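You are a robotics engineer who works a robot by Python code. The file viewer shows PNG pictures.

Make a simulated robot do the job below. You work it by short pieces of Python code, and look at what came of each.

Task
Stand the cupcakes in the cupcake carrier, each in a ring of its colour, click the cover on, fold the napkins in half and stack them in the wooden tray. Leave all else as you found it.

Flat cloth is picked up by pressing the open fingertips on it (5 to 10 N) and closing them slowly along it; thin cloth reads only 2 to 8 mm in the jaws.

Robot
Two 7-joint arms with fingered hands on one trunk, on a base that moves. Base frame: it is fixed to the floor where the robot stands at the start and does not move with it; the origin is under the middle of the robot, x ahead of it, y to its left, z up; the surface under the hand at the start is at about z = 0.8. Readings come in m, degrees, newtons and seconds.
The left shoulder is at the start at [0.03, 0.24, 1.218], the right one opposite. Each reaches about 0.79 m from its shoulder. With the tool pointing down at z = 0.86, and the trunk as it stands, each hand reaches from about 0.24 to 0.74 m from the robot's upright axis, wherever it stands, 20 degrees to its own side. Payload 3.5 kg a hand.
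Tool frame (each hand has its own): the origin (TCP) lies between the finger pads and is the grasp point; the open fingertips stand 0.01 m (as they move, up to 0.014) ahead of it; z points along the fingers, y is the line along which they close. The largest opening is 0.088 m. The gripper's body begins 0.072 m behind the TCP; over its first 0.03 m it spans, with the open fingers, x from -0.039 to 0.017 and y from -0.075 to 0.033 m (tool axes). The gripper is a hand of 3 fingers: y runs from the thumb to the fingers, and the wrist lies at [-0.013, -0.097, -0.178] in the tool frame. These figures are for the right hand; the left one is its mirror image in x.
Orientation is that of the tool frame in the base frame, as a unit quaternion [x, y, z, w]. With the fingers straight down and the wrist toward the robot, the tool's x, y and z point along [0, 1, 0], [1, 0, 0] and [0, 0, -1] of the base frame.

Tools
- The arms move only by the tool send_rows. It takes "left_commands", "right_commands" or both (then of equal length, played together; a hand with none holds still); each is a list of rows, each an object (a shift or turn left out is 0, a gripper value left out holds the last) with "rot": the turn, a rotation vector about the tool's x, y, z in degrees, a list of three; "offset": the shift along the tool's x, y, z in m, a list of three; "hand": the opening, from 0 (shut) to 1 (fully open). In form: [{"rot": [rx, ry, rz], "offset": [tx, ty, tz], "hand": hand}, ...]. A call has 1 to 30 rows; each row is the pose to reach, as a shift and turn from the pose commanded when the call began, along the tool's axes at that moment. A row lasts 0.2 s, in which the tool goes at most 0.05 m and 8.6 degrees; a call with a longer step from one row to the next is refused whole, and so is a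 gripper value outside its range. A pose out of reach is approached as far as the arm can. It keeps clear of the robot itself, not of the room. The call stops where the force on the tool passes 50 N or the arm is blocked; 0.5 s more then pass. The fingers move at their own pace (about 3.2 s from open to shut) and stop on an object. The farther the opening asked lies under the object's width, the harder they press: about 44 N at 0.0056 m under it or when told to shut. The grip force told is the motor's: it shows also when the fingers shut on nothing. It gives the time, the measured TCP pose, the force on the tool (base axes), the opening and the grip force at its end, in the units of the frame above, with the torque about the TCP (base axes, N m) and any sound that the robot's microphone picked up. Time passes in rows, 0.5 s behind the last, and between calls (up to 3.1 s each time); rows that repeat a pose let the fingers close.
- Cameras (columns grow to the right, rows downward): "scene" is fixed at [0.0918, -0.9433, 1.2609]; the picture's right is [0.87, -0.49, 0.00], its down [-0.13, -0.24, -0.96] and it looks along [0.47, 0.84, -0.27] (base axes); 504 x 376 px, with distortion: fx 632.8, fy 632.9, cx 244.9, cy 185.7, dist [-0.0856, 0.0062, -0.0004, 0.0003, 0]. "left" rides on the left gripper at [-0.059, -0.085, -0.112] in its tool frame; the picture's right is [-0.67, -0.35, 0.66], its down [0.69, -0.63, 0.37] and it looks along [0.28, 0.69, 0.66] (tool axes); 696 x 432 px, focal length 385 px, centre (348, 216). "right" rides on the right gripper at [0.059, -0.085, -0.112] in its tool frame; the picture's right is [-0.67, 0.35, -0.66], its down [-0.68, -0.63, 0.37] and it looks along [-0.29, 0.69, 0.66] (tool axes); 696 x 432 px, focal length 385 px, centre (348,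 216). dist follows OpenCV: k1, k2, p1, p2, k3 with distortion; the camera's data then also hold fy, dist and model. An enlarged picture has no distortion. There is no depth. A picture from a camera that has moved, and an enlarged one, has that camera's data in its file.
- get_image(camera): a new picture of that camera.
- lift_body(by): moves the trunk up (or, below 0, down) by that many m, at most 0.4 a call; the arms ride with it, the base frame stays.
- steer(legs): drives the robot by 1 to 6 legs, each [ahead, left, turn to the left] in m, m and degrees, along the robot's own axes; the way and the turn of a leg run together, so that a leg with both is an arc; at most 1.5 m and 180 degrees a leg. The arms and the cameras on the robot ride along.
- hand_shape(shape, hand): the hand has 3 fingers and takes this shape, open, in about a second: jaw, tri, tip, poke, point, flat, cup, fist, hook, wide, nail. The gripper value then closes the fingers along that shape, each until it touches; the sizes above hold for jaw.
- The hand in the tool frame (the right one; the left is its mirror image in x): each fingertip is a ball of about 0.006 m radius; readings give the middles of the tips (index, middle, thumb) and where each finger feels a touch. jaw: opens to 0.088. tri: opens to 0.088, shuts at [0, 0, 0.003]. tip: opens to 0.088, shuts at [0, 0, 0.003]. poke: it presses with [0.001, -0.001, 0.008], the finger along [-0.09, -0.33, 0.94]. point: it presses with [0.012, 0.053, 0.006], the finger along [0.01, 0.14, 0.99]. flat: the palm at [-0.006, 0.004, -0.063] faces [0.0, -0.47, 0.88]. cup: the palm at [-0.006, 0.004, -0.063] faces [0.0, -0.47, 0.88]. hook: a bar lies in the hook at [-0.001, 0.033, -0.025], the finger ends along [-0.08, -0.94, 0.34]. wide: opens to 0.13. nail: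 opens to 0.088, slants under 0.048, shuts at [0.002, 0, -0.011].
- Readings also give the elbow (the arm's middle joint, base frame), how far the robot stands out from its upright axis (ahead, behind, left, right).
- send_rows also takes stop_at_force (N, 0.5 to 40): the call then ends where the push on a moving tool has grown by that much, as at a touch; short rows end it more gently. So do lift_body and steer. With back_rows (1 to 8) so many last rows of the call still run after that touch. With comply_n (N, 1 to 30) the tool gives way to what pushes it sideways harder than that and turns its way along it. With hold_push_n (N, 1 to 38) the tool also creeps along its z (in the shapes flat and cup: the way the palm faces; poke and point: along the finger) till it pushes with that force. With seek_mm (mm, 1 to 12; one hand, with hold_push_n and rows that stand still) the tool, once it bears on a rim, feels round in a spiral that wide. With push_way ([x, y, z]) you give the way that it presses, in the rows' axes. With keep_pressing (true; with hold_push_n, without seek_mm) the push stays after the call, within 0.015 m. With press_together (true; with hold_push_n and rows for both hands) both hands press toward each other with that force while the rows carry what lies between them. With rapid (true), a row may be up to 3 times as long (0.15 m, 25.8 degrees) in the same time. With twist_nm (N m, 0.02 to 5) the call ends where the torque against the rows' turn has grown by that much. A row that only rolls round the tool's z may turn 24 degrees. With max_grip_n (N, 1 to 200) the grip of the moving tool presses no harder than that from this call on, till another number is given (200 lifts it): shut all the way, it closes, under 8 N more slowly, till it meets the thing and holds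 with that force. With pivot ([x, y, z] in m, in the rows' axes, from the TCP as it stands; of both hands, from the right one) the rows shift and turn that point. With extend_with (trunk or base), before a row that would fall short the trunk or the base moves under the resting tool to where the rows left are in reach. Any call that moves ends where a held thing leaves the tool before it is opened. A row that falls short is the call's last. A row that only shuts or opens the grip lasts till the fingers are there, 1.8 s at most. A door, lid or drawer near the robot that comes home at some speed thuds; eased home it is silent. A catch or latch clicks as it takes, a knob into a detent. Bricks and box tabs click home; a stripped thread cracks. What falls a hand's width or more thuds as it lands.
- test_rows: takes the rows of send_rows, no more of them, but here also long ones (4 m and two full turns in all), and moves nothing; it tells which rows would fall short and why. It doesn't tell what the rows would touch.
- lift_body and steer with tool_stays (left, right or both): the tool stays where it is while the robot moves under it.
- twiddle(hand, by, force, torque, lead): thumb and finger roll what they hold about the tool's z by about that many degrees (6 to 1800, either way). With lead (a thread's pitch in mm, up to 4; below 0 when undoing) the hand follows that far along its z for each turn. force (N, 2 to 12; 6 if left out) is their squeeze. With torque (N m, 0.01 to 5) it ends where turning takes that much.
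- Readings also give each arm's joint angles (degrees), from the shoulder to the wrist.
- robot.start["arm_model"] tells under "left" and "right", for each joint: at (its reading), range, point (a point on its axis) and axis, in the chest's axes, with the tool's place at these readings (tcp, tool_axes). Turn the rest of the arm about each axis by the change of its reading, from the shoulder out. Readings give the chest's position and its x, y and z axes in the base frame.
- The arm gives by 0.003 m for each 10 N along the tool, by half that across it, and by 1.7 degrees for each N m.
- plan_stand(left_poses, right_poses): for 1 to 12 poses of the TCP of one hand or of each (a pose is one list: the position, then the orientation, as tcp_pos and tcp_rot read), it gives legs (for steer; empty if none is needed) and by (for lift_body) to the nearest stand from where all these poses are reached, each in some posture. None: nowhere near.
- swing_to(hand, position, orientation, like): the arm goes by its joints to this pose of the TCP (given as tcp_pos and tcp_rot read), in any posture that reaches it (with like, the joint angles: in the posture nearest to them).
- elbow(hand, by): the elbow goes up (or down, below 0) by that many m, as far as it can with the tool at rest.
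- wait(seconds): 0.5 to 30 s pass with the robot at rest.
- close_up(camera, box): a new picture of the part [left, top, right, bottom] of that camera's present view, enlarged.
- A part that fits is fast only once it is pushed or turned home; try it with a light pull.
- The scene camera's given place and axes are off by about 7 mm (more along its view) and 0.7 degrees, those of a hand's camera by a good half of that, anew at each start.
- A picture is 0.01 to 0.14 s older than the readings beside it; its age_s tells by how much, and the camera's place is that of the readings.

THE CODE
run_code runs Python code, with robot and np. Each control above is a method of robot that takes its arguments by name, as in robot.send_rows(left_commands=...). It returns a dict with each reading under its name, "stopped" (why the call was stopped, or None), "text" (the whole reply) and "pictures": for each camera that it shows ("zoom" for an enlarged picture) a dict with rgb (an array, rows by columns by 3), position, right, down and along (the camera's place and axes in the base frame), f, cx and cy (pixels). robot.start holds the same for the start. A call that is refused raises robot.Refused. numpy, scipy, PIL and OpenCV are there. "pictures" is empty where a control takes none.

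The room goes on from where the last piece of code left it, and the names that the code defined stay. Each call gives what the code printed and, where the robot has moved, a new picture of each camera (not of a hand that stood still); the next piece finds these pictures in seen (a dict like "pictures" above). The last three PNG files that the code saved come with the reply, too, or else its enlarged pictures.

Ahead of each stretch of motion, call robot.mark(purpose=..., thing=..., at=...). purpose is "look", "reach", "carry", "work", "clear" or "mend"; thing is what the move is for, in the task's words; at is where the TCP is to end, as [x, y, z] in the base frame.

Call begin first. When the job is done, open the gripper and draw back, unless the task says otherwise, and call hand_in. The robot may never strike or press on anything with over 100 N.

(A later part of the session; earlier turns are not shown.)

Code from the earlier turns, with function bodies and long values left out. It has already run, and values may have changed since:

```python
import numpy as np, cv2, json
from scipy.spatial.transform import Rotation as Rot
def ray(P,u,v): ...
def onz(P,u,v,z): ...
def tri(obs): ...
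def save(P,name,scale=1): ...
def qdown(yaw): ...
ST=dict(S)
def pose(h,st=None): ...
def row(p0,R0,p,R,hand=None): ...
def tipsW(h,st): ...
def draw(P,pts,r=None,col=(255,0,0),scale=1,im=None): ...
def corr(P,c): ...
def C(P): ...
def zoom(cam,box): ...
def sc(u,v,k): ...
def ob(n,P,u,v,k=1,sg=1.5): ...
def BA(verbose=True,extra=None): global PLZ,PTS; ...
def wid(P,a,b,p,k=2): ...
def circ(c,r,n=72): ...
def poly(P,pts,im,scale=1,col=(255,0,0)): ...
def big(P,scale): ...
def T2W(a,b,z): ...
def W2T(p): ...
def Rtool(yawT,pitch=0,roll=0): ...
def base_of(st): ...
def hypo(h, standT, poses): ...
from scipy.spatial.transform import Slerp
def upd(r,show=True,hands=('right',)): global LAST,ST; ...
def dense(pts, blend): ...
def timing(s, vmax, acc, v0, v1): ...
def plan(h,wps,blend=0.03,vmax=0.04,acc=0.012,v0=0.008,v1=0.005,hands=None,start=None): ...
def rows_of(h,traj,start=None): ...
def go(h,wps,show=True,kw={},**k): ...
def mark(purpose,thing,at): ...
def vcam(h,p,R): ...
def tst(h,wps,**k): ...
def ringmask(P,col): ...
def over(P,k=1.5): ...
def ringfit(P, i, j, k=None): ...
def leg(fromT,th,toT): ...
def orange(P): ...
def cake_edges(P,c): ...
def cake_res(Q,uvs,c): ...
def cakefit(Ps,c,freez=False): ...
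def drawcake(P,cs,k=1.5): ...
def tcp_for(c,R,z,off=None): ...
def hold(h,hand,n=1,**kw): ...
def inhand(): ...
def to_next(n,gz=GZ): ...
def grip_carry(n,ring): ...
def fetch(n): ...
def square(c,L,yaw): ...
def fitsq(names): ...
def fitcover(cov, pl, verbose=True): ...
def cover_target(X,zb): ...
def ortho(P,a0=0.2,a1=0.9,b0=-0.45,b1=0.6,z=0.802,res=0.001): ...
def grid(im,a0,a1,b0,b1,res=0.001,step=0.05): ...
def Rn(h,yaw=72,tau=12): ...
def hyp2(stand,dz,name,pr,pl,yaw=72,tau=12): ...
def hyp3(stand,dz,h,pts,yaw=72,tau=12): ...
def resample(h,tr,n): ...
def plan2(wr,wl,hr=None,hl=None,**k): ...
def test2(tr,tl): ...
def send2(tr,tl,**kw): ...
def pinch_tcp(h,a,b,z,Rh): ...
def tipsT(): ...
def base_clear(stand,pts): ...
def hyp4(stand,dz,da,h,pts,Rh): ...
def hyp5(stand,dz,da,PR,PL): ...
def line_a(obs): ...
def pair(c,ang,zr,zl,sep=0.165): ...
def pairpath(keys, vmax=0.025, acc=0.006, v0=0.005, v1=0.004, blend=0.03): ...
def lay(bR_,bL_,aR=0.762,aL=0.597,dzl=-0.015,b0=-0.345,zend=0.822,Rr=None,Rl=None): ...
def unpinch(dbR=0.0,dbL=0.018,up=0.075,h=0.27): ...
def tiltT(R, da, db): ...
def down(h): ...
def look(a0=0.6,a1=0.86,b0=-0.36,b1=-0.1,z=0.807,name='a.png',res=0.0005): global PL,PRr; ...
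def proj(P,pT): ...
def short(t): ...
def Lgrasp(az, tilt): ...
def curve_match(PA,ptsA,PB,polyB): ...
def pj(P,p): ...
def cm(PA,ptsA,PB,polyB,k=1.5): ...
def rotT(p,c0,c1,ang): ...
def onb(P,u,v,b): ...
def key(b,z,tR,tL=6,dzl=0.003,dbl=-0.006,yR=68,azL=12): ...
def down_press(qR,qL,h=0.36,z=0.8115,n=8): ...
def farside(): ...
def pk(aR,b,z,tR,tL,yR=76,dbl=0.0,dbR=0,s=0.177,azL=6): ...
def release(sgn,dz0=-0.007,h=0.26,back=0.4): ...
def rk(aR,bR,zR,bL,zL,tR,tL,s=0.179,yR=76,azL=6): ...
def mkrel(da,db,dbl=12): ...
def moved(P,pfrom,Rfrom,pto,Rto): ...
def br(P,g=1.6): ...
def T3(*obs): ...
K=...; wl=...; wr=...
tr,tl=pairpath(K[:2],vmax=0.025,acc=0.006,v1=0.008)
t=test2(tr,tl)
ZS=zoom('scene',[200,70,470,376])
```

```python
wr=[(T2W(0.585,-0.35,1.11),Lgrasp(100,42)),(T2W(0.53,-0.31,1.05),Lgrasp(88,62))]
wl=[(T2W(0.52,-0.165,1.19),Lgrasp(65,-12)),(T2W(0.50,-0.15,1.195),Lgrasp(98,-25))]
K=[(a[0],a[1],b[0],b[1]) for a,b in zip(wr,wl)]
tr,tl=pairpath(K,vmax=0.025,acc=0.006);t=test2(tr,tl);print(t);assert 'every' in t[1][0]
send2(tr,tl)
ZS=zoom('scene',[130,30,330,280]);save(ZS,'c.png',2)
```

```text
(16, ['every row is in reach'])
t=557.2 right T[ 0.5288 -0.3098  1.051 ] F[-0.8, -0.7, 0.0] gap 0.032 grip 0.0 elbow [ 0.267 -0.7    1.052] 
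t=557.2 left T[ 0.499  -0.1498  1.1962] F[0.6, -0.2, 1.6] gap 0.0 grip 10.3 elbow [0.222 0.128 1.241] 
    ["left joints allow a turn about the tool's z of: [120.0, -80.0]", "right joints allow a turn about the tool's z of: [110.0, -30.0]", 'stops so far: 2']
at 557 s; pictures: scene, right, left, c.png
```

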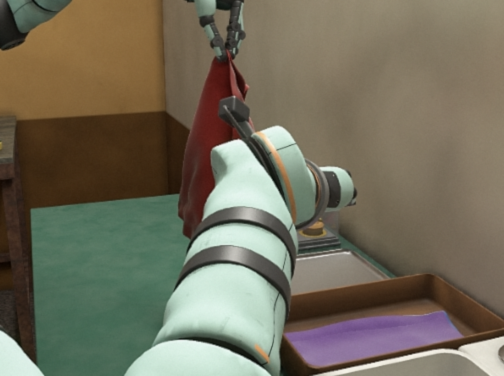

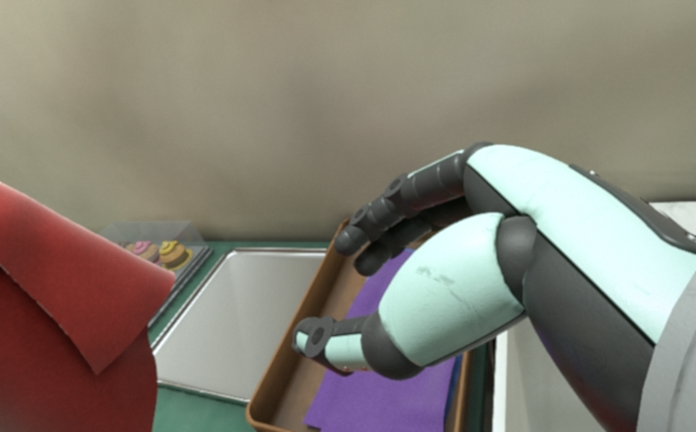

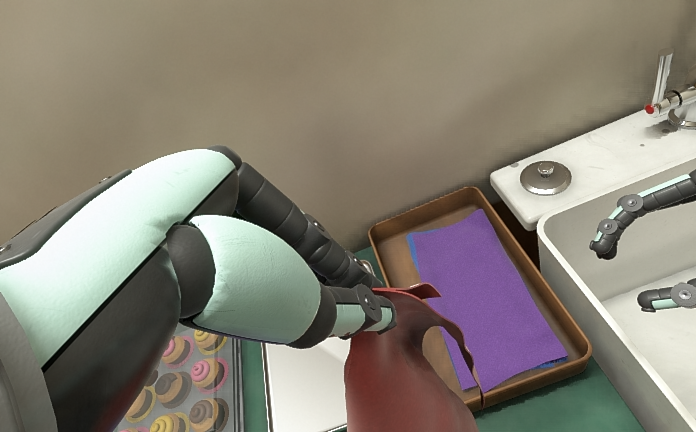

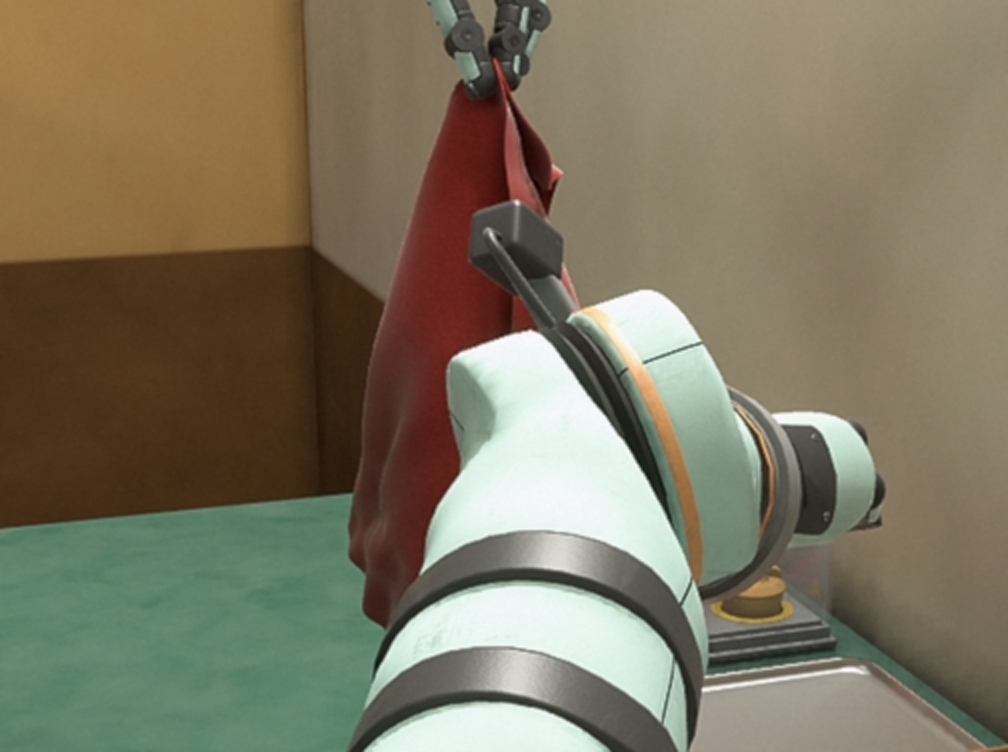

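```python
ZR=zoom('right',[0,170,300,432]);save(br(ZR,1.4),'a.png',2)
ZL=zoom('left',[340,265,520,432]);save(br(ZL,1.5),'b.png',2)
print(W2T(ZR['position']),W2T(ZL['position']))
for nm,P in(('R',ZR),('L',ZL)):print(nm,[W2T(P[k]).round(2).tolist() for k in('right','down','along')])
```

```text
[ 0.4413 -0.3772  1.1547] [ 0.4165 -0.1673  1.3231]
R [[0.32, -0.9, -0.28], [-0.63, 0.02, -0.78], [0.71, 0.43, -0.56]]
L [[-0.23, -0.92, -0.31], [-0.69, 0.38, -0.62], [0.69, 0.08, -0.72]]
at 561 s; pictures: a.png, b.png
```

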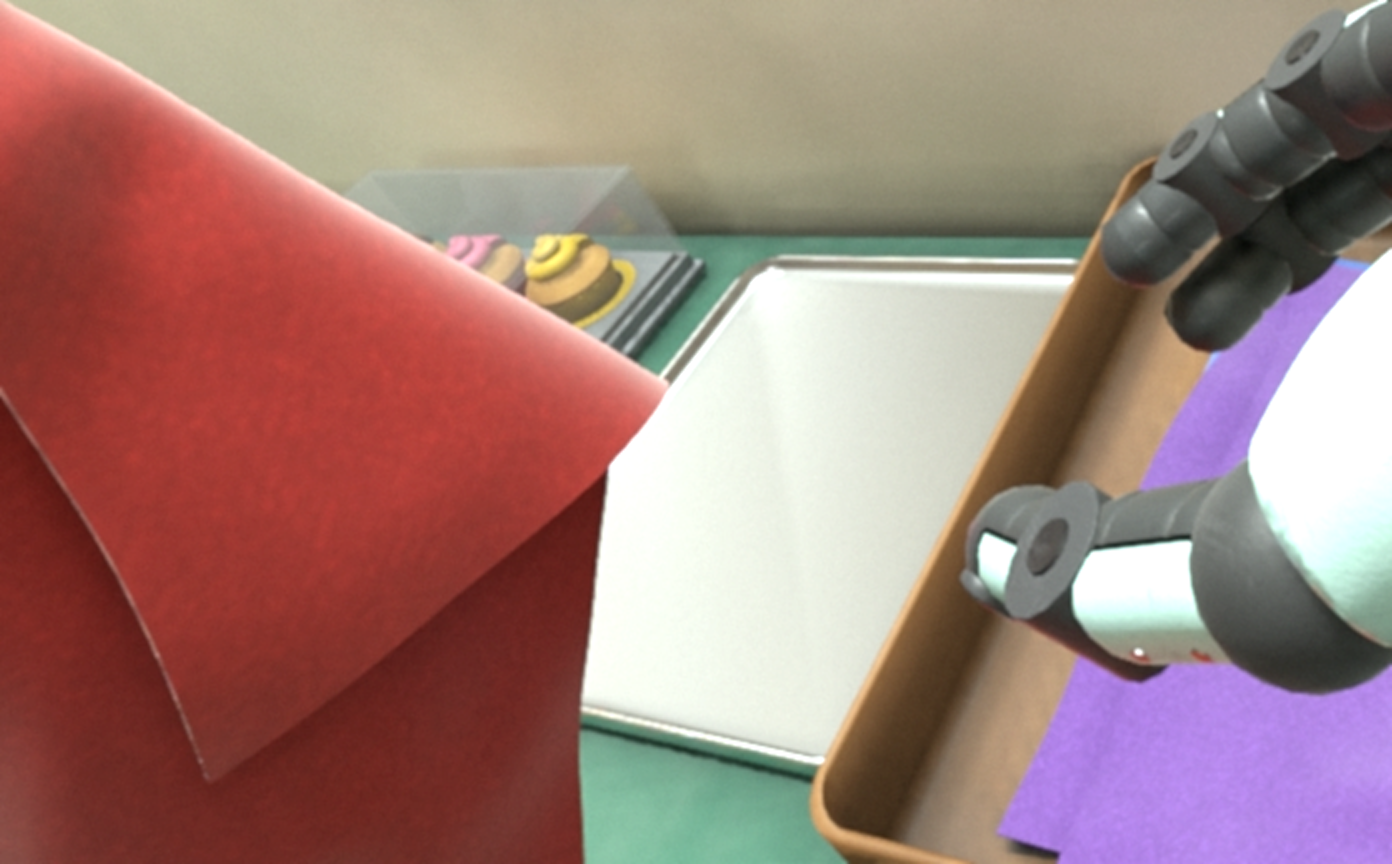

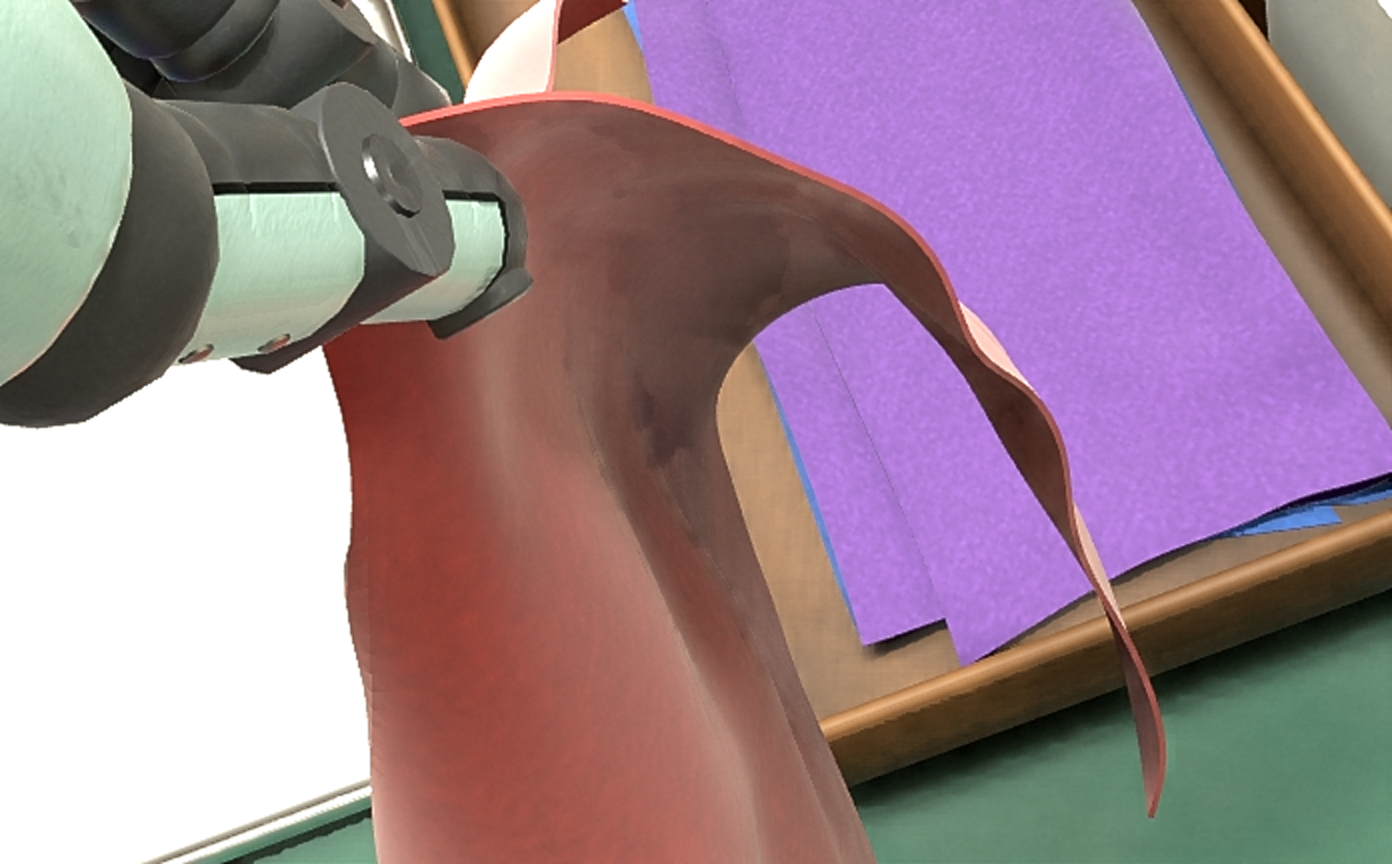

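```python
zr,zl=C(ZR),C(ZL)
print('corner',T3((zr,*sc(210,780,2)),(zl,*sc(1152,818,2))))
polyL_up=[(1152,818),(1163,760),(1155,700),(1120,620),(1075,510),(1060,440),(1030,390),(965,310),(930,250),(880,200),(760,150),(640,103),(560,95),(405,122)]
print('up edge');UE=cm(zr,[(195,735),(175,690),(150,630),(115,570),(70,495),(30,435),(0,390)],zl,polyL_up,k=2)
polyL_lo=[(1152,818),(1140,770),(1125,660),(1100,590),(1065,525),(1020,460),(975,395),(940,340),(885,285),(820,292),(760,330),(718,400),(740,500),(790,640),(870,860)]
print('low edge');LE=cm(zr,[(250,750),(300,715),(380,655),(450,600),(530,535),(605,470),(645,425),(665,385)],zl,polyL_lo,k=2)
```

```text
corner ([0.4675, -0.1975, 1.0367], [0.0028, 0.0028])
up edge
   (195, 735) [ 0.468 -0.197  1.042] [0.0009, 0.0009]
   (175, 690) [ 0.47  -0.198  1.049] [0.0001, 0.0001]
   (150, 630) [ 0.473 -0.2    1.059] [0.0, 0.0]
   (115, 570) [ 0.475 -0.2    1.068] [0.0001, 0.0001]
   (70, 495) [ 0.478 -0.2    1.078] [0.0001, 0.0001]
   (30, 435) [ 0.48  -0.199  1.086] [0.0, 0.0]
   (0, 390) [ 0.481 -0.199  1.092] [0.0001, 0.0001]
low edge
   (250, 750) [ 0.47  -0.198  1.035] [0.0006, 0.0006]
   (300, 715) [ 0.476 -0.199  1.033] [0.0001, 0.0001]
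   (380, 655) [ 0.486 -0.203  1.032] [0.0001, 0.0001]
   (450, 600) [ 0.496 -0.205  1.031] [0.0001, 0.0001]
   (530, 535) [ 0.51  -0.206  1.027] [0.0001, 0.0001]
   (605, 470) [ 0.526 -0.205  1.022] [0.0002, 0.0002]
   (645, 425) [ 0.556 -0.171  0.995] [0.0001, 0.0001]
   (665, 385) [ 0.546 -0.201  1.021] [0.0001, 0.0001]
at 561 s; pictures: none, as the robot has not moved
```

```python
c0=W2T(pose('left')[0]);cor=np.array([0.4675,-0.1975,1.037])
def cand(dy,c1=(0.50,-0.15,1.196),tilt=72):
    az=-8+dy;Rg=Lgrasp(az,tilt);cc=rotT(cor,c0,c1,dy)
    zt,xt=Rg.apply([0,0,1]),Rg.apply([1,0,0])
    g=T2W(*cc)+0.012*zt+0.016*xt
    RLn=Lgrasp(98+dy,-25)
    tr,tl=plan2([(g-0.06*zt,Rg)],[(T2W(*c1),RLn)],hr=[0.3],vmax=0.025,acc=0.005,v0=0.004,v1=0.003)
    t2=test2(tr+[(g,Rg,0.3)],tl+[tl[-1]])
    return tr,tl,g,Rg,t2
for dy in(55,62,70,78):
    for c1 in[(0.50,-0.15,1.196),(0.49,-0.11,1.196)]:
        tr,tl,g,Rg,t2=cand(dy,c1);print(dy,c1,W2T(g).round(3),t2)
```

```text
55 (0.5, -0.15, 1.196) [ 0.532 -0.191  1.048] (18, ['every row is in reach'])
55 (0.49, -0.11, 1.196) [ 0.522 -0.151  1.048] (18, ['every row is in reach'])
62 (0.5, -0.15, 1.196) [ 0.537 -0.187  1.048] (19, ['every row is in reach'])
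62 (0.49, -0.11, 1.196) [ 0.527 -0.147  1.048] (19, ['every row is in reach'])
70 (0.5, -0.15, 1.196) [ 0.542 -0.181  1.048] (21, ['every row is in reach'])
70 (0.49, -0.11, 1.196) [ 0.532 -0.141  1.048] (21, ['every row is in reach'])
78 (0.5, -0.15, 1.196) [ 0.546 -0.175  1.048] (23, ['every row is in reach'])
78 (0.49, -0.11, 1.196) [ 0.536 -0.135  1.048] (23, ['every row is in reach'])
at 561 s; pictures: scene
```

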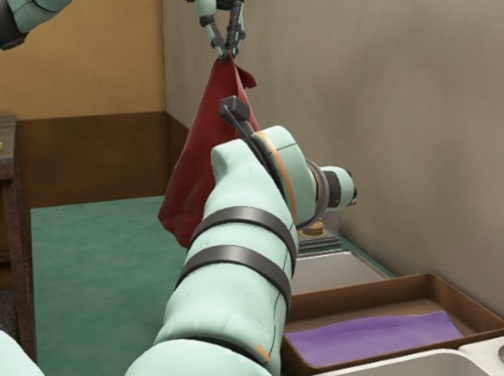

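```python
tr,tl,g,Rg,t2=cand(70)
mark('mend','red napkin',g)
send2(tr,tl)
ZR=zoom('right',[100,200,400,432]);save(br(ZR,1.3),'a.png',2)
ZL=zoom('left',[380,280,540,432]);save(br(ZL,1.5),'b.png',2)
print(ST['right_joint angles'],ST['left_joint angles'])
```

```text
t=566.0 right T[ 0.5151 -0.2322  1.0669] F[-1.2, 0.3, 0.1] gap 0.0236 grip 0.1 elbow [ 0.277 -0.56   0.942] 
t=566.0 left T[ 0.4995 -0.1504  1.1961] F[0.9, -0.4, 1.2] gap 0.0 grip 9.6 elbow [ 0.185 -0.031  1.4  ] 
    ["left joints allow a turn about the tool's z of: [110.0, -20.0]", "right joints allow a turn about the tool's z of: [50.0, -80.0]", 'stops so far: 2']
[35.2, 30.3, -24.1, 129.2, 24.7, -88.5, 145.5] [143.5, 25.1, -110.3, 77.0, 133.0, -100.9, 172.6]
at 566 s; pictures: scene, right, left, a.png, b.png
```

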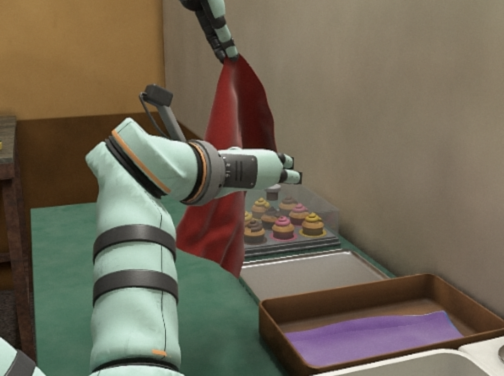

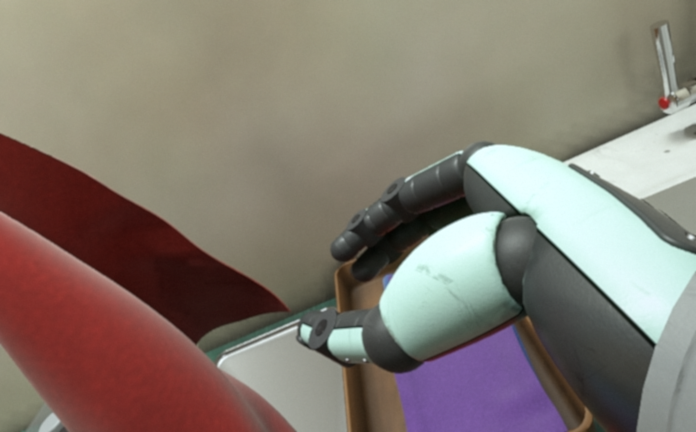

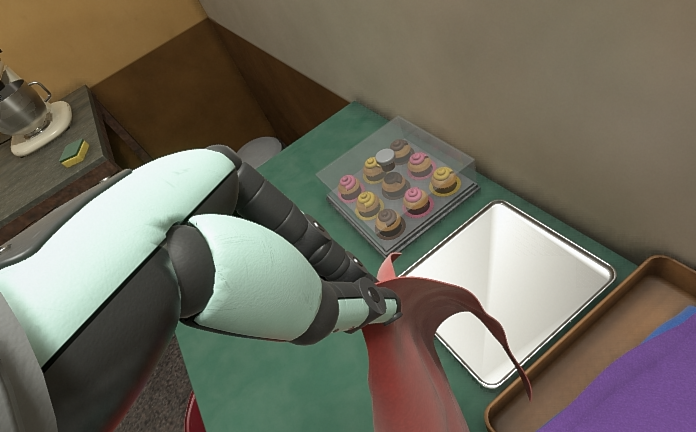

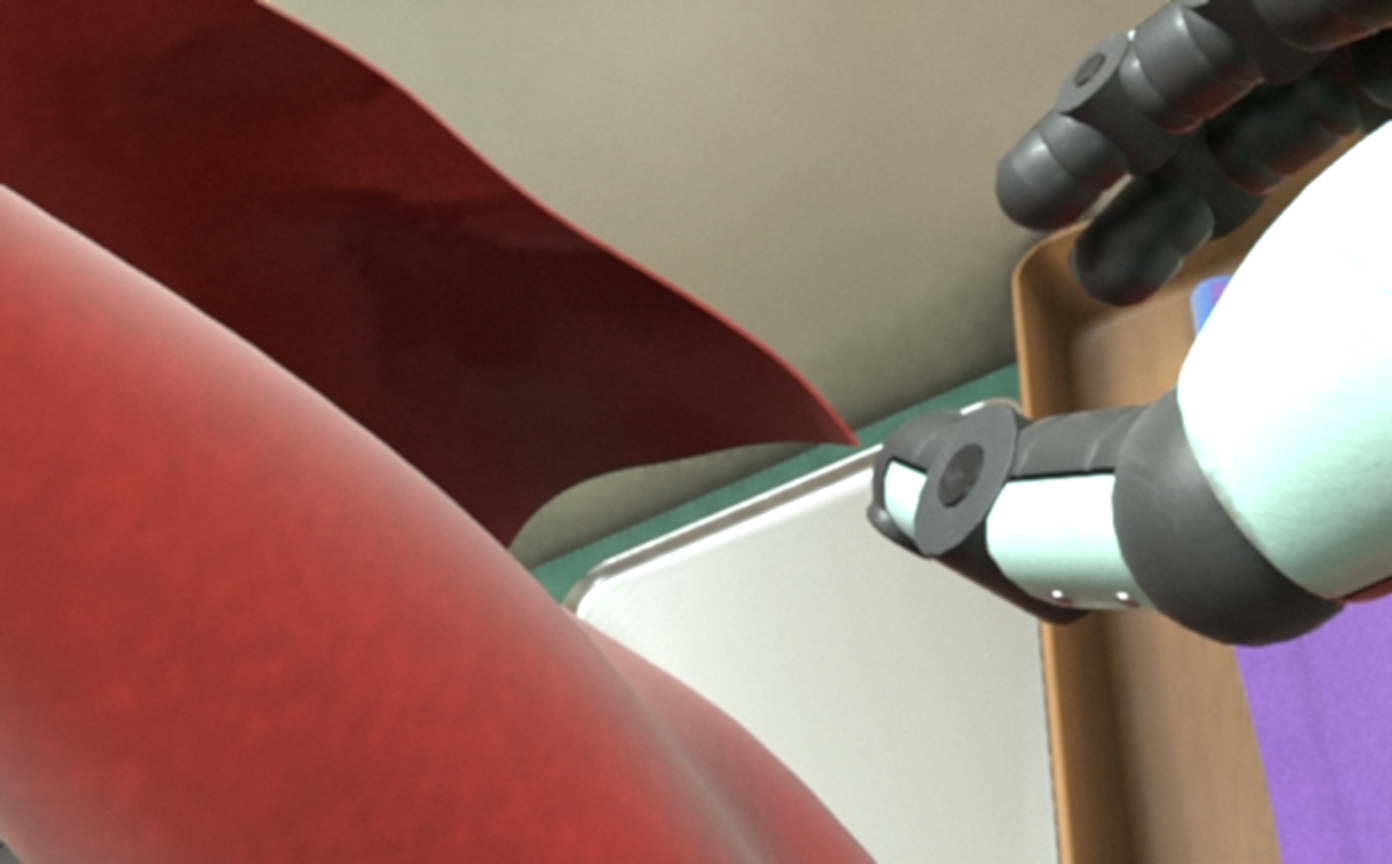

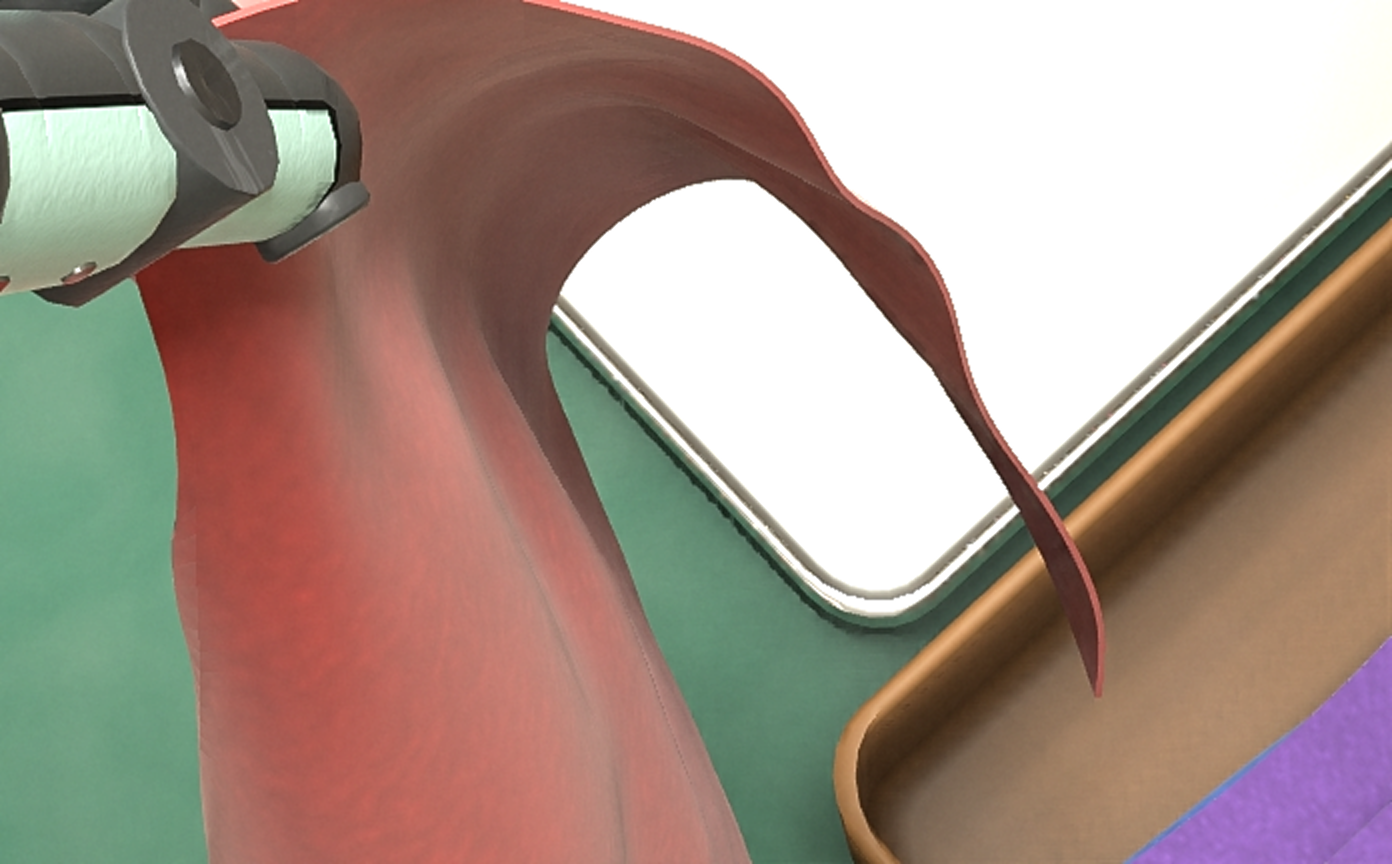

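```python
def redmask(P):
    x=P['rgb'].astype(int);return (x[...,0]>1.45*x[...,1])&(x[...,0]>1.45*x[...,2])&(x[...,0]>35)&(abs(x[...,1]-x[...,2])<0.25*x[...,0])
ZR=zoom('right',[100,200,400,432]);save(br(ZR,1.3),'a.png',2)
ZL=zoom('left',[380,280,540,432]);save(br(ZL,1.5),'b.png',2)
print(ZR.get('age_s'),ZL.get('age_s'))
```

```text
0.031 0.021
at 567 s; pictures: a.png, b.png
```

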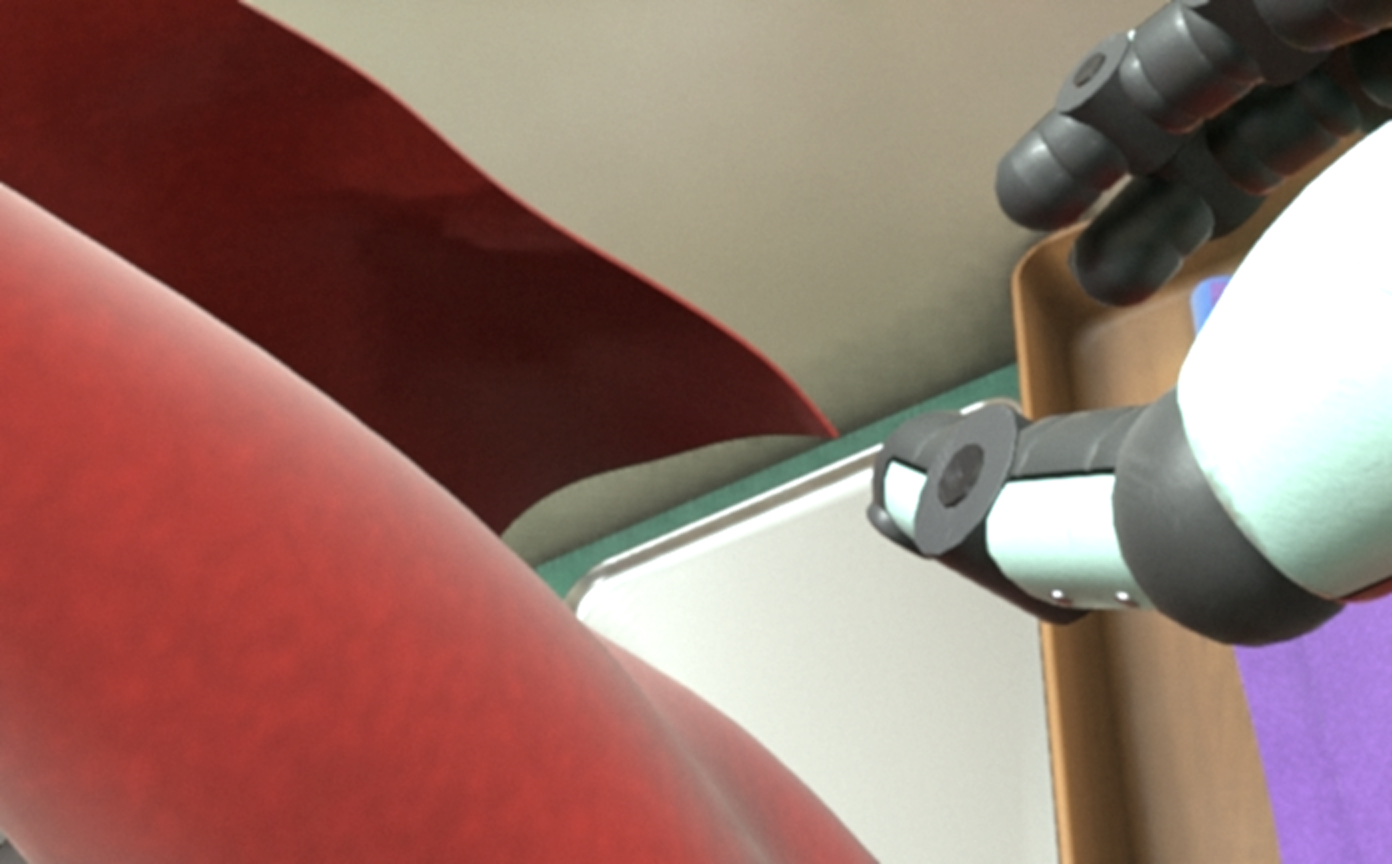

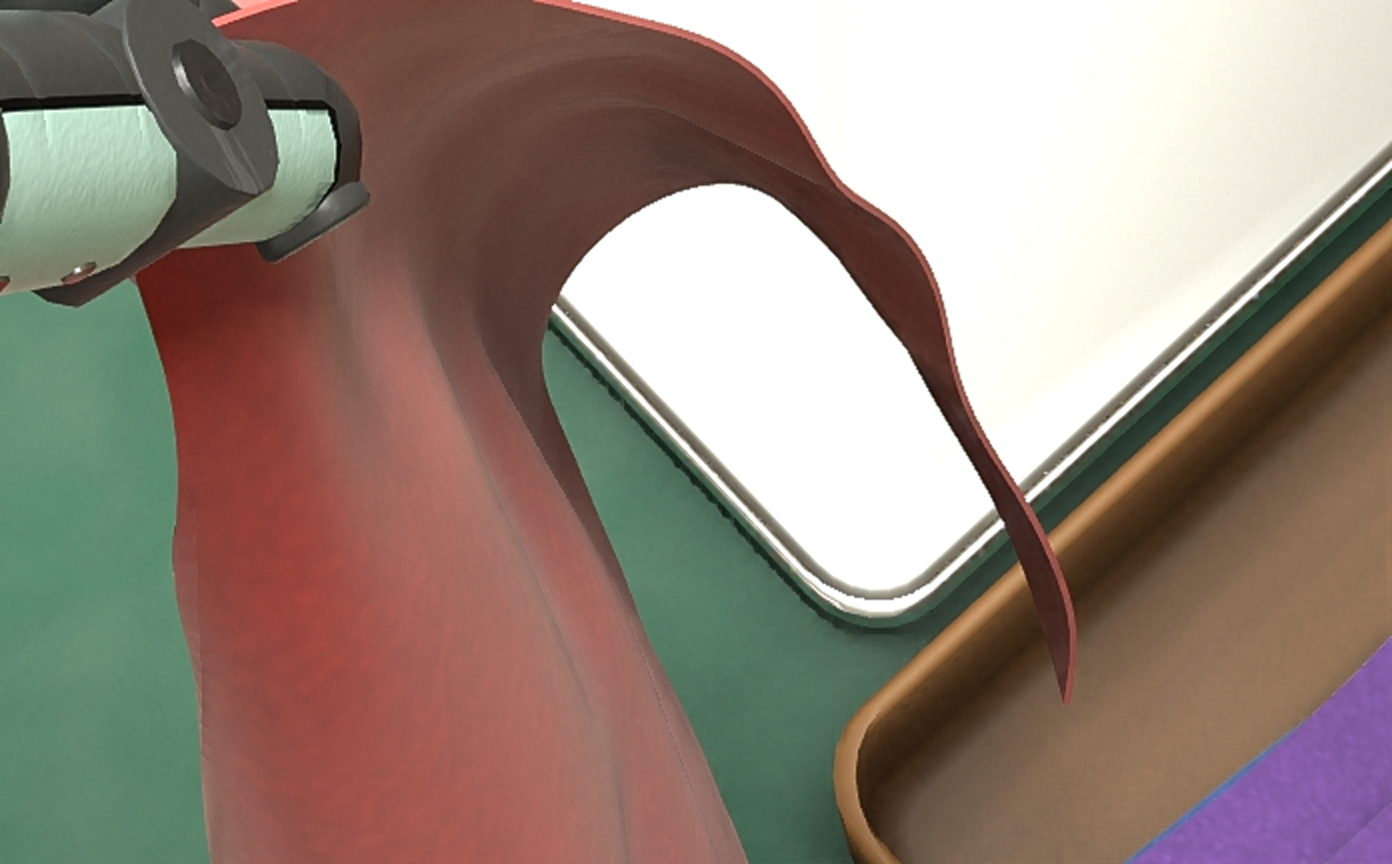

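```python
zr,zl=C(ZR),C(ZL)
pc,e=tri([(zr,*sc(838,437,2)),(zl,*sc(1068,702,2))]);print('corner',W2T(pc),e)
polyL_up=[(1068,702),(1076,650),(1070,590),(1045,530),(1000,470),(965,395),(945,320),(925,260),(890,220),(840,185),(800,125),(750,65),(690,35),(600,10)]
UE=cm(zr,[(810,402),(770,362),(710,315),(620,263),(540,215),(450,147),(370,78)],zl,polyL_up,k=2)
polyL_lo=[(1068,702),(1055,655),(1030,590),(1000,515),(965,450),(935,395),(905,345),(865,295),(820,240),(775,198),(725,183),(660,200),(600,240),(555,300)]
LE=cm(zr,[(800,435),(750,437),(700,448),(650,463),(590,478),(550,495),(510,528)],zl,polyL_lo,k=2)
pR,RR_=pose('right')
for nm,X in(('c',[W2T(pc)]),('up',UE),('lo',LE)):print(nm,np.array([RR_.inv().apply(T2W(*x)-pR) for x in X]).round(4).tolist())
print(ST['right_fingertips'])
```

```text
corner [ 0.5482 -0.1883  1.0343] [0.0008, 0.0008]
   (810, 402) [ 0.556 -0.183  1.036] [0.0, 0.0]
   (770, 362) [ 0.556 -0.182  1.045] [0.0001, 0.0001]
   (710, 315) [ 0.556 -0.18   1.057] [0.0, 0.0]
   (620, 263) [ 0.553 -0.176  1.072] [0.0001, 0.0001]
   (540, 215) [ 0.554 -0.171  1.083] [0.0, 0.0]
   (450, 147) [ 0.555 -0.166  1.097] [0.0, 0.0]
   (370, 78) [ 0.554 -0.165  1.11 ] [0.0, 0.0]
   (800, 435) [ 0.554 -0.179  1.032] [0.0, 0.0]
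   (750, 437) [ 0.559 -0.17   1.032] [0.0001, 0.0001]
   (700, 448) [ 0.563 -0.16   1.03 ] [0.0, 0.0]
   (650, 463) [ 0.567 -0.148  1.028] [0.0, 0.0]
   (590, 478) [ 0.569 -0.137  1.029] [0.0001, 0.0001]
   (550, 495) [ 0.57  -0.129  1.028] [0.0001, 0.0001]
   (510, 528) [ 0.57  -0.119  1.026] [0.0, 0.0]
c [[-0.0141, 0.0089, 0.0616]]
up [[-0.0102, 0.0134, 0.069], [-0.0009, 0.0128, 0.0667], [0.0109, 0.0113, 0.0651], [0.0259, 0.0073, 0.0629], [0.038, 0.0055, 0.0639], [0.0523, 0.0047, 0.0641], [0.065, 0.0027, 0.0601]]
lo [[-0.0129, 0.0103, 0.0726], [-0.0101, 0.0102, 0.0827], [-0.0079, 0.0089, 0.0936], [-0.0061, 0.0073, 0.1056], [-0.002, 0.0035, 0.1153], [-0.0003, 0.0006, 0.1234], [-0.0002, -0.0044, 0.1321]]
[[0.0048, 0.0187, 0.0053], [-0.0083, 0.0193, 0.0043], [-0.0003, -0.0196, 0.0035]]
at 567 s; pictures: none, as the robot has not moved
```

```python
upd(robot.elbow(hand='right',by=0.04),True,('right',))
wps=[(pR+RR_.apply([0.005,0.010,0.04]),RR_),(pR+RR_.apply([0.005,0.010,0.075]),RR_)]
k=dict(vmax=0.012,acc=0.004,v0=0.004,v1=0.003,blend=0.01)
t=tst('right',wps,**k);print(t);assert 'every row' in t[1]
go('right',wps,hands=[0.3,0.3],**k);print(ST['right_joint angles'])
ZR=zoom('right',[200,200,400,400]);save(br(ZR,1.5),'a.png',1.5)
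ZL=zoom('left',[460,310,580,432]);save(br(ZL,1.3),'b.png',1.5)
```

```text
t=567.6 right T[ 0.5157 -0.2324  1.0666] F[-1.5, 0.2, -0.1] gap 0.0236 grip 0.0 elbow [ 0.305 -0.595  0.986] 
    ['stops so far: 2']
(9, 'every row is in reach')
t=569.9 right T[ 0.5578 -0.1726  1.0488] F[-3.0, -1.5, 0.4] gap 0.0236 grip 0.0 elbow [ 0.305 -0.519  0.958] 
    ["right joints allow a turn about the tool's z of: [60.0, -70.0]", 'stops so far: 2']
[43.8, 26.3, -31.3, 113.2, 17.3, -80.5, 148.0]
at 570 s; pictures: scene, right, a.png, b.png
```

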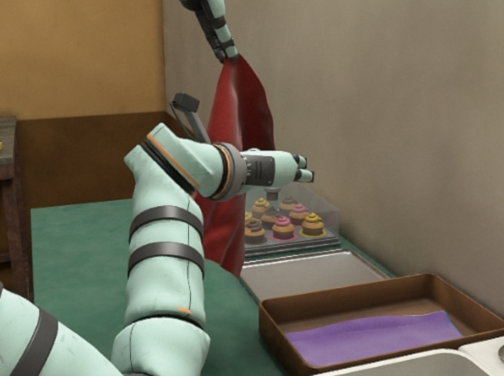

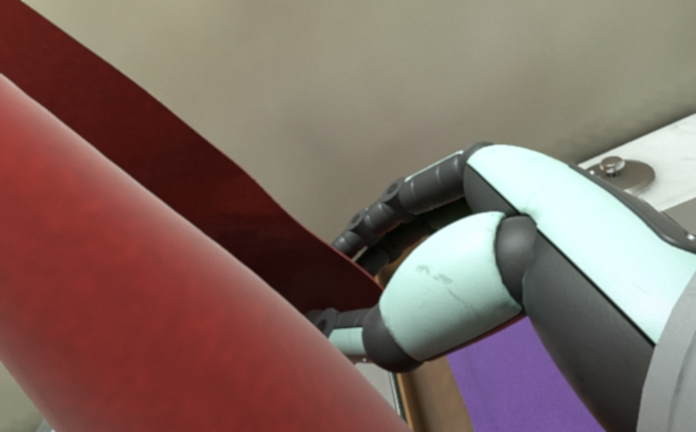

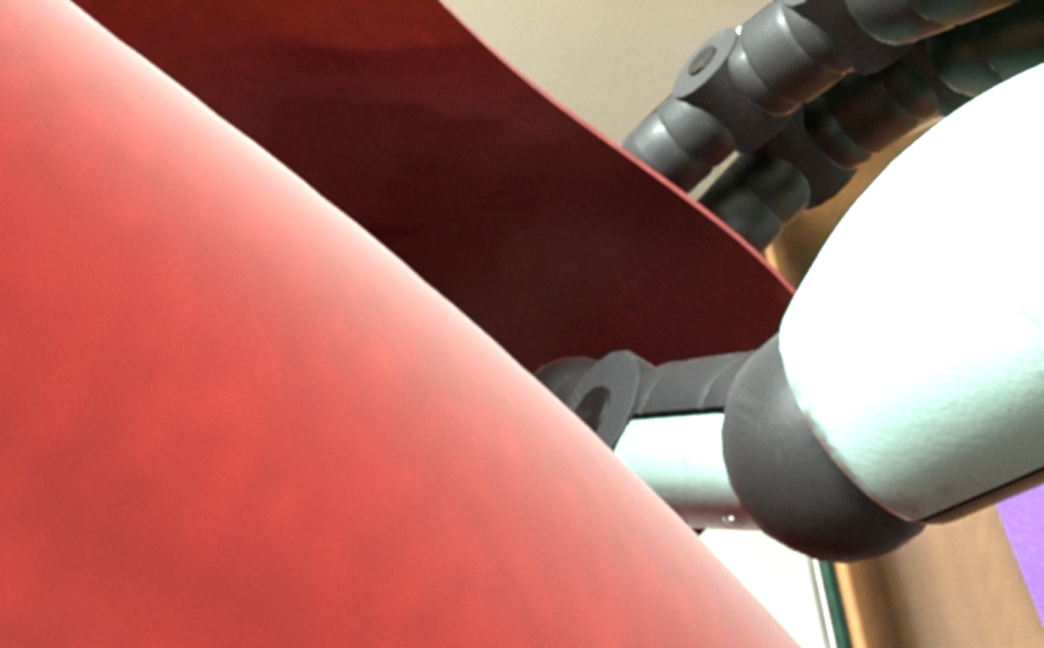

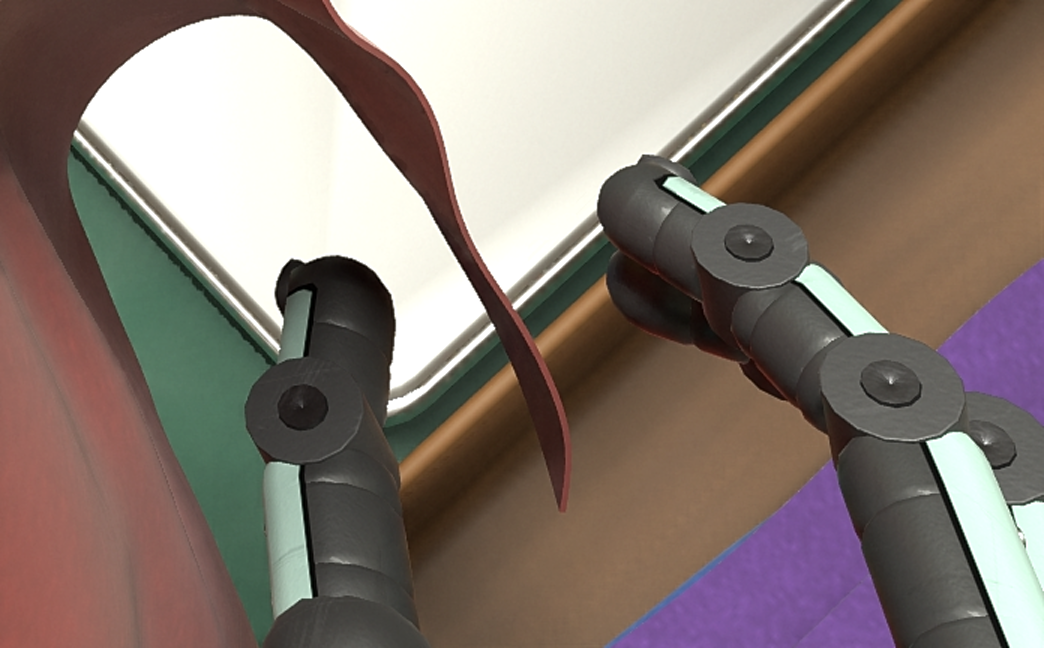

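```python
upd(robot.send_rows(right_commands=[{'hand':0.0}]*2,max_grip_n=9),True,('right',));print(ST['right_fingertips'])
ZR=zoom('right',[200,200,400,400]);save(br(ZR,1.5),'a.png',1.5)
ZL=zoom('left',[460,310,580,432]);save(br(ZL,1.3),'b.png',1.5)
```

```text
t=571.4 right T[ 0.5582 -0.1726  1.0481] F[-2.9, -1.2, 0.5] gap 0.0 grip 8.1 elbow [ 0.304 -0.519  0.958] 
    ["right joints allow a turn about the tool's z of: [60.0, -70.0]", 'stops so far: 2']
[[0.0056, 0.0025, 0.004], [-0.0091, 0.0002, 0.0049], [0.0002, -0.0067, 0.0041]]
at 572 s; pictures: scene, right, a.png, b.png
```

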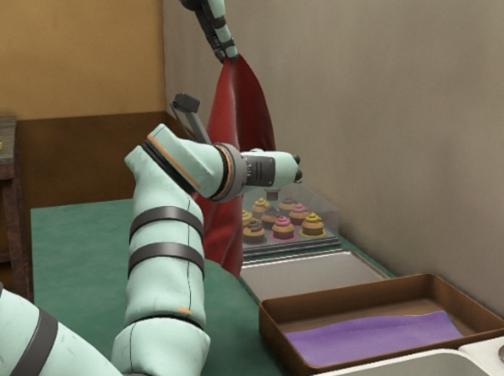

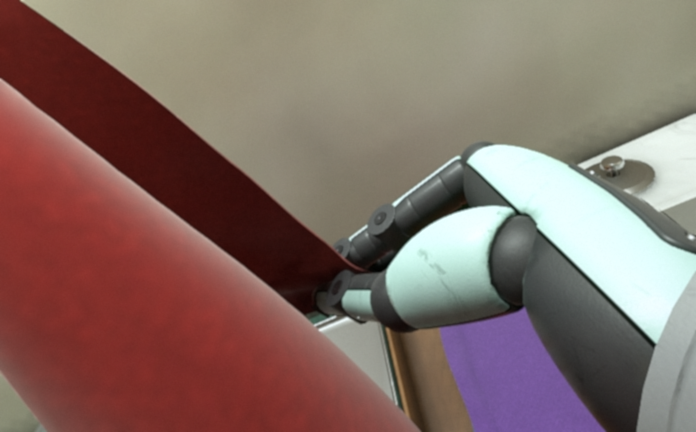

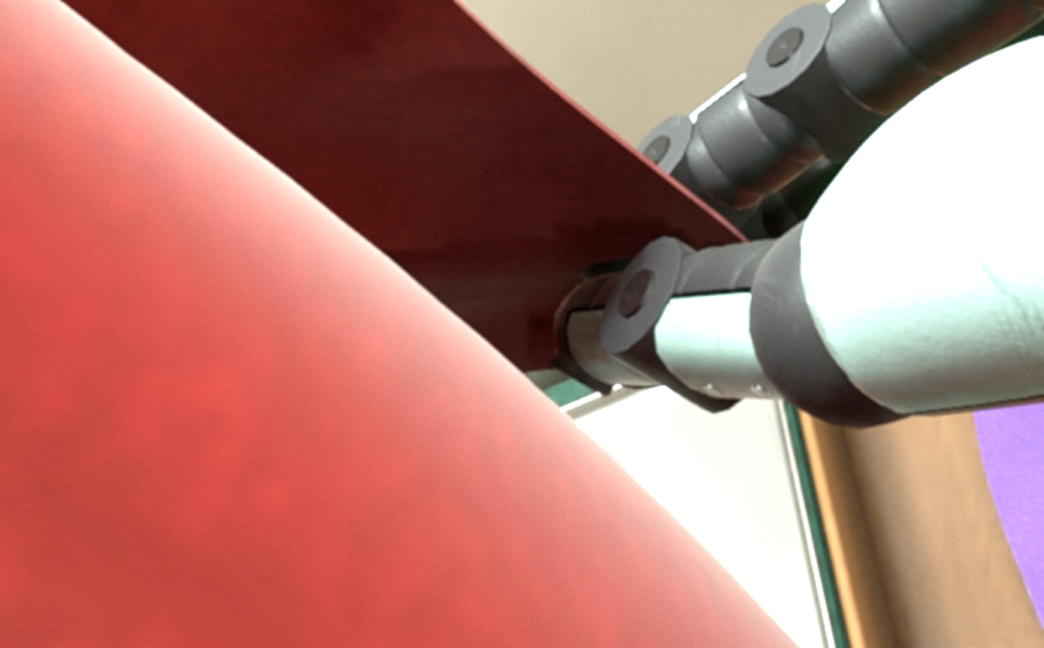

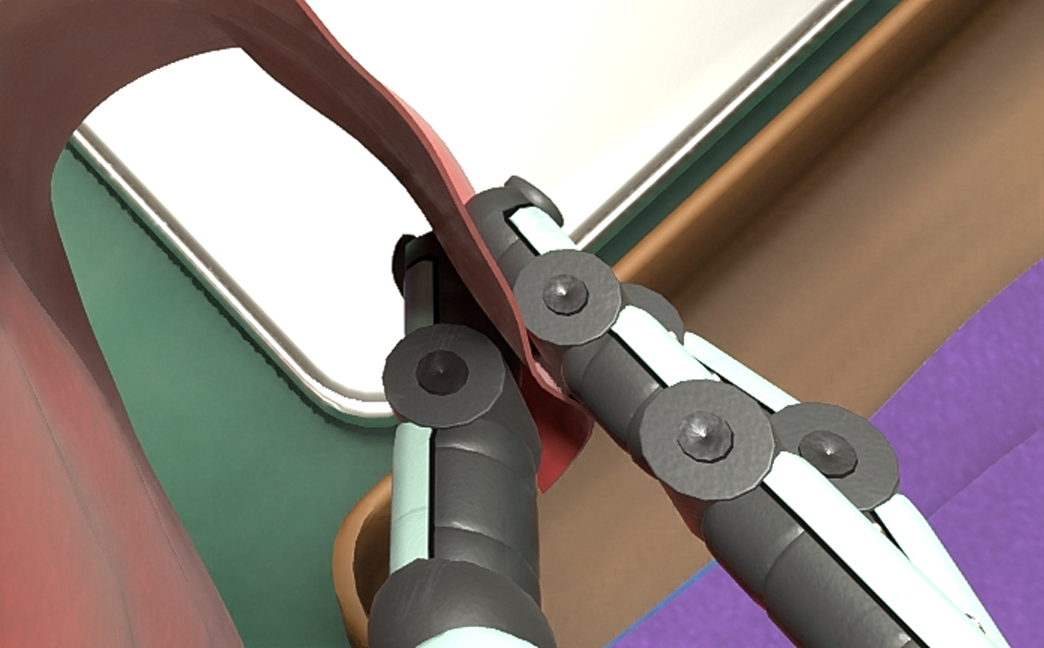

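```python
K=[(T2W(0.60,-0.20,1.075),Lgrasp(85,55),T2W(0.50,-0.16,1.185),Lgrasp(118,-22)),
   (T2W(0.65,-0.235,1.135),Lgrasp(122,30),T2W(0.51,-0.19,1.165),Lgrasp(65,-5)),
   (T2W(0.675,-0.255,1.19),tiltT(Rtool(62),25,0),T2W(0.55,-0.22,1.115),Lgrasp(18,20)),
   (T2W(0.675,-0.255,1.205),tiltT(Rtool(70),42,0),T2W(0.595,-0.235,1.08),Lgrasp(10,48))]
print([round(float(np.linalg.norm(k[0]-k[2])),3) for k in K])
for n in(2,3,4):
    tr,tl=pairpath(K[:n],vmax=0.03,acc=0.006);print(n,len(tr))
    if len(tr)>30:
        idx=np.linspace(0,len(tr)-1,30).round().astype(int);print(test2([tr[i] for i in idx],[tl[i] for i in idx]))
    else:print(test2(tr,tl))
```

```text
[0.154, 0.15, 0.15, 0.15]
2 23
(23, ['every row is in reach'])
3 32
(30, ['every row is in reach'])
4 37
(30, ['every row is in reach'])
at 572 s; pictures: scene
```

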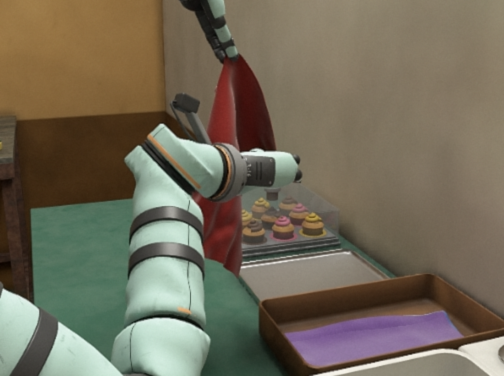

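```python
tr,tl=pairpath(K,vmax=0.03,acc=0.006)
idx=np.linspace(0,len(tr)-1,30).round().astype(int)
# resample evenly to 30 rows
def resamp(tj,n):
    P=np.array([t[0] for t in tj]);S=Slerp(np.arange(len(tj)),Rot.concatenate([t[1] for t in tj]));u=np.linspace(0,len(tj)-1,n)
    return [(np.array([np.interp(x,np.arange(len(tj)),P[:,i]) for i in range(3)]),S(x),tj[int(round(x))][2]) for x in u]
tr,tl=resamp(tr,30),resamp(tl,30)
t=test2(tr,tl);print(t);assert 'every' in t[1][0]
mark('mend','red napkin',K[-1][0])
send2(tr,tl);print(ST['right_joint angles'],ST['left_joint angles'])
ZS=zoom('scene',[230,20,480,330]);save(ZS,'a.png',2)
```

```text
(30, ['every row is in reach'])
t=578.6 right T[ 0.6746 -0.2551  1.2047] F[0.8, 2.5, -2.9] gap 0.0 grip 9.0 elbow [ 0.387 -0.547  1.177] 
t=578.6 left T[ 0.5966 -0.2356  1.0812] F[0.3, -1.1, 4.9] gap 0.0 grip 9.6 elbow [0.261 0.051 1.187] 
    ["left joints allow a turn about the tool's z of: [60.0, -110.0]", "right joints allow a turn about the tool's z of: [110.0, -70.0]", 'stops so far: 2']
[82.8, 49.2, -34.5, 80.7, 80.6, -73.7, -4.9] [95.9, 24.5, -67.9, 74.4, 77.6, -47.9, -20.6]
at 579 s; pictures: scene, right, left, a.png
```

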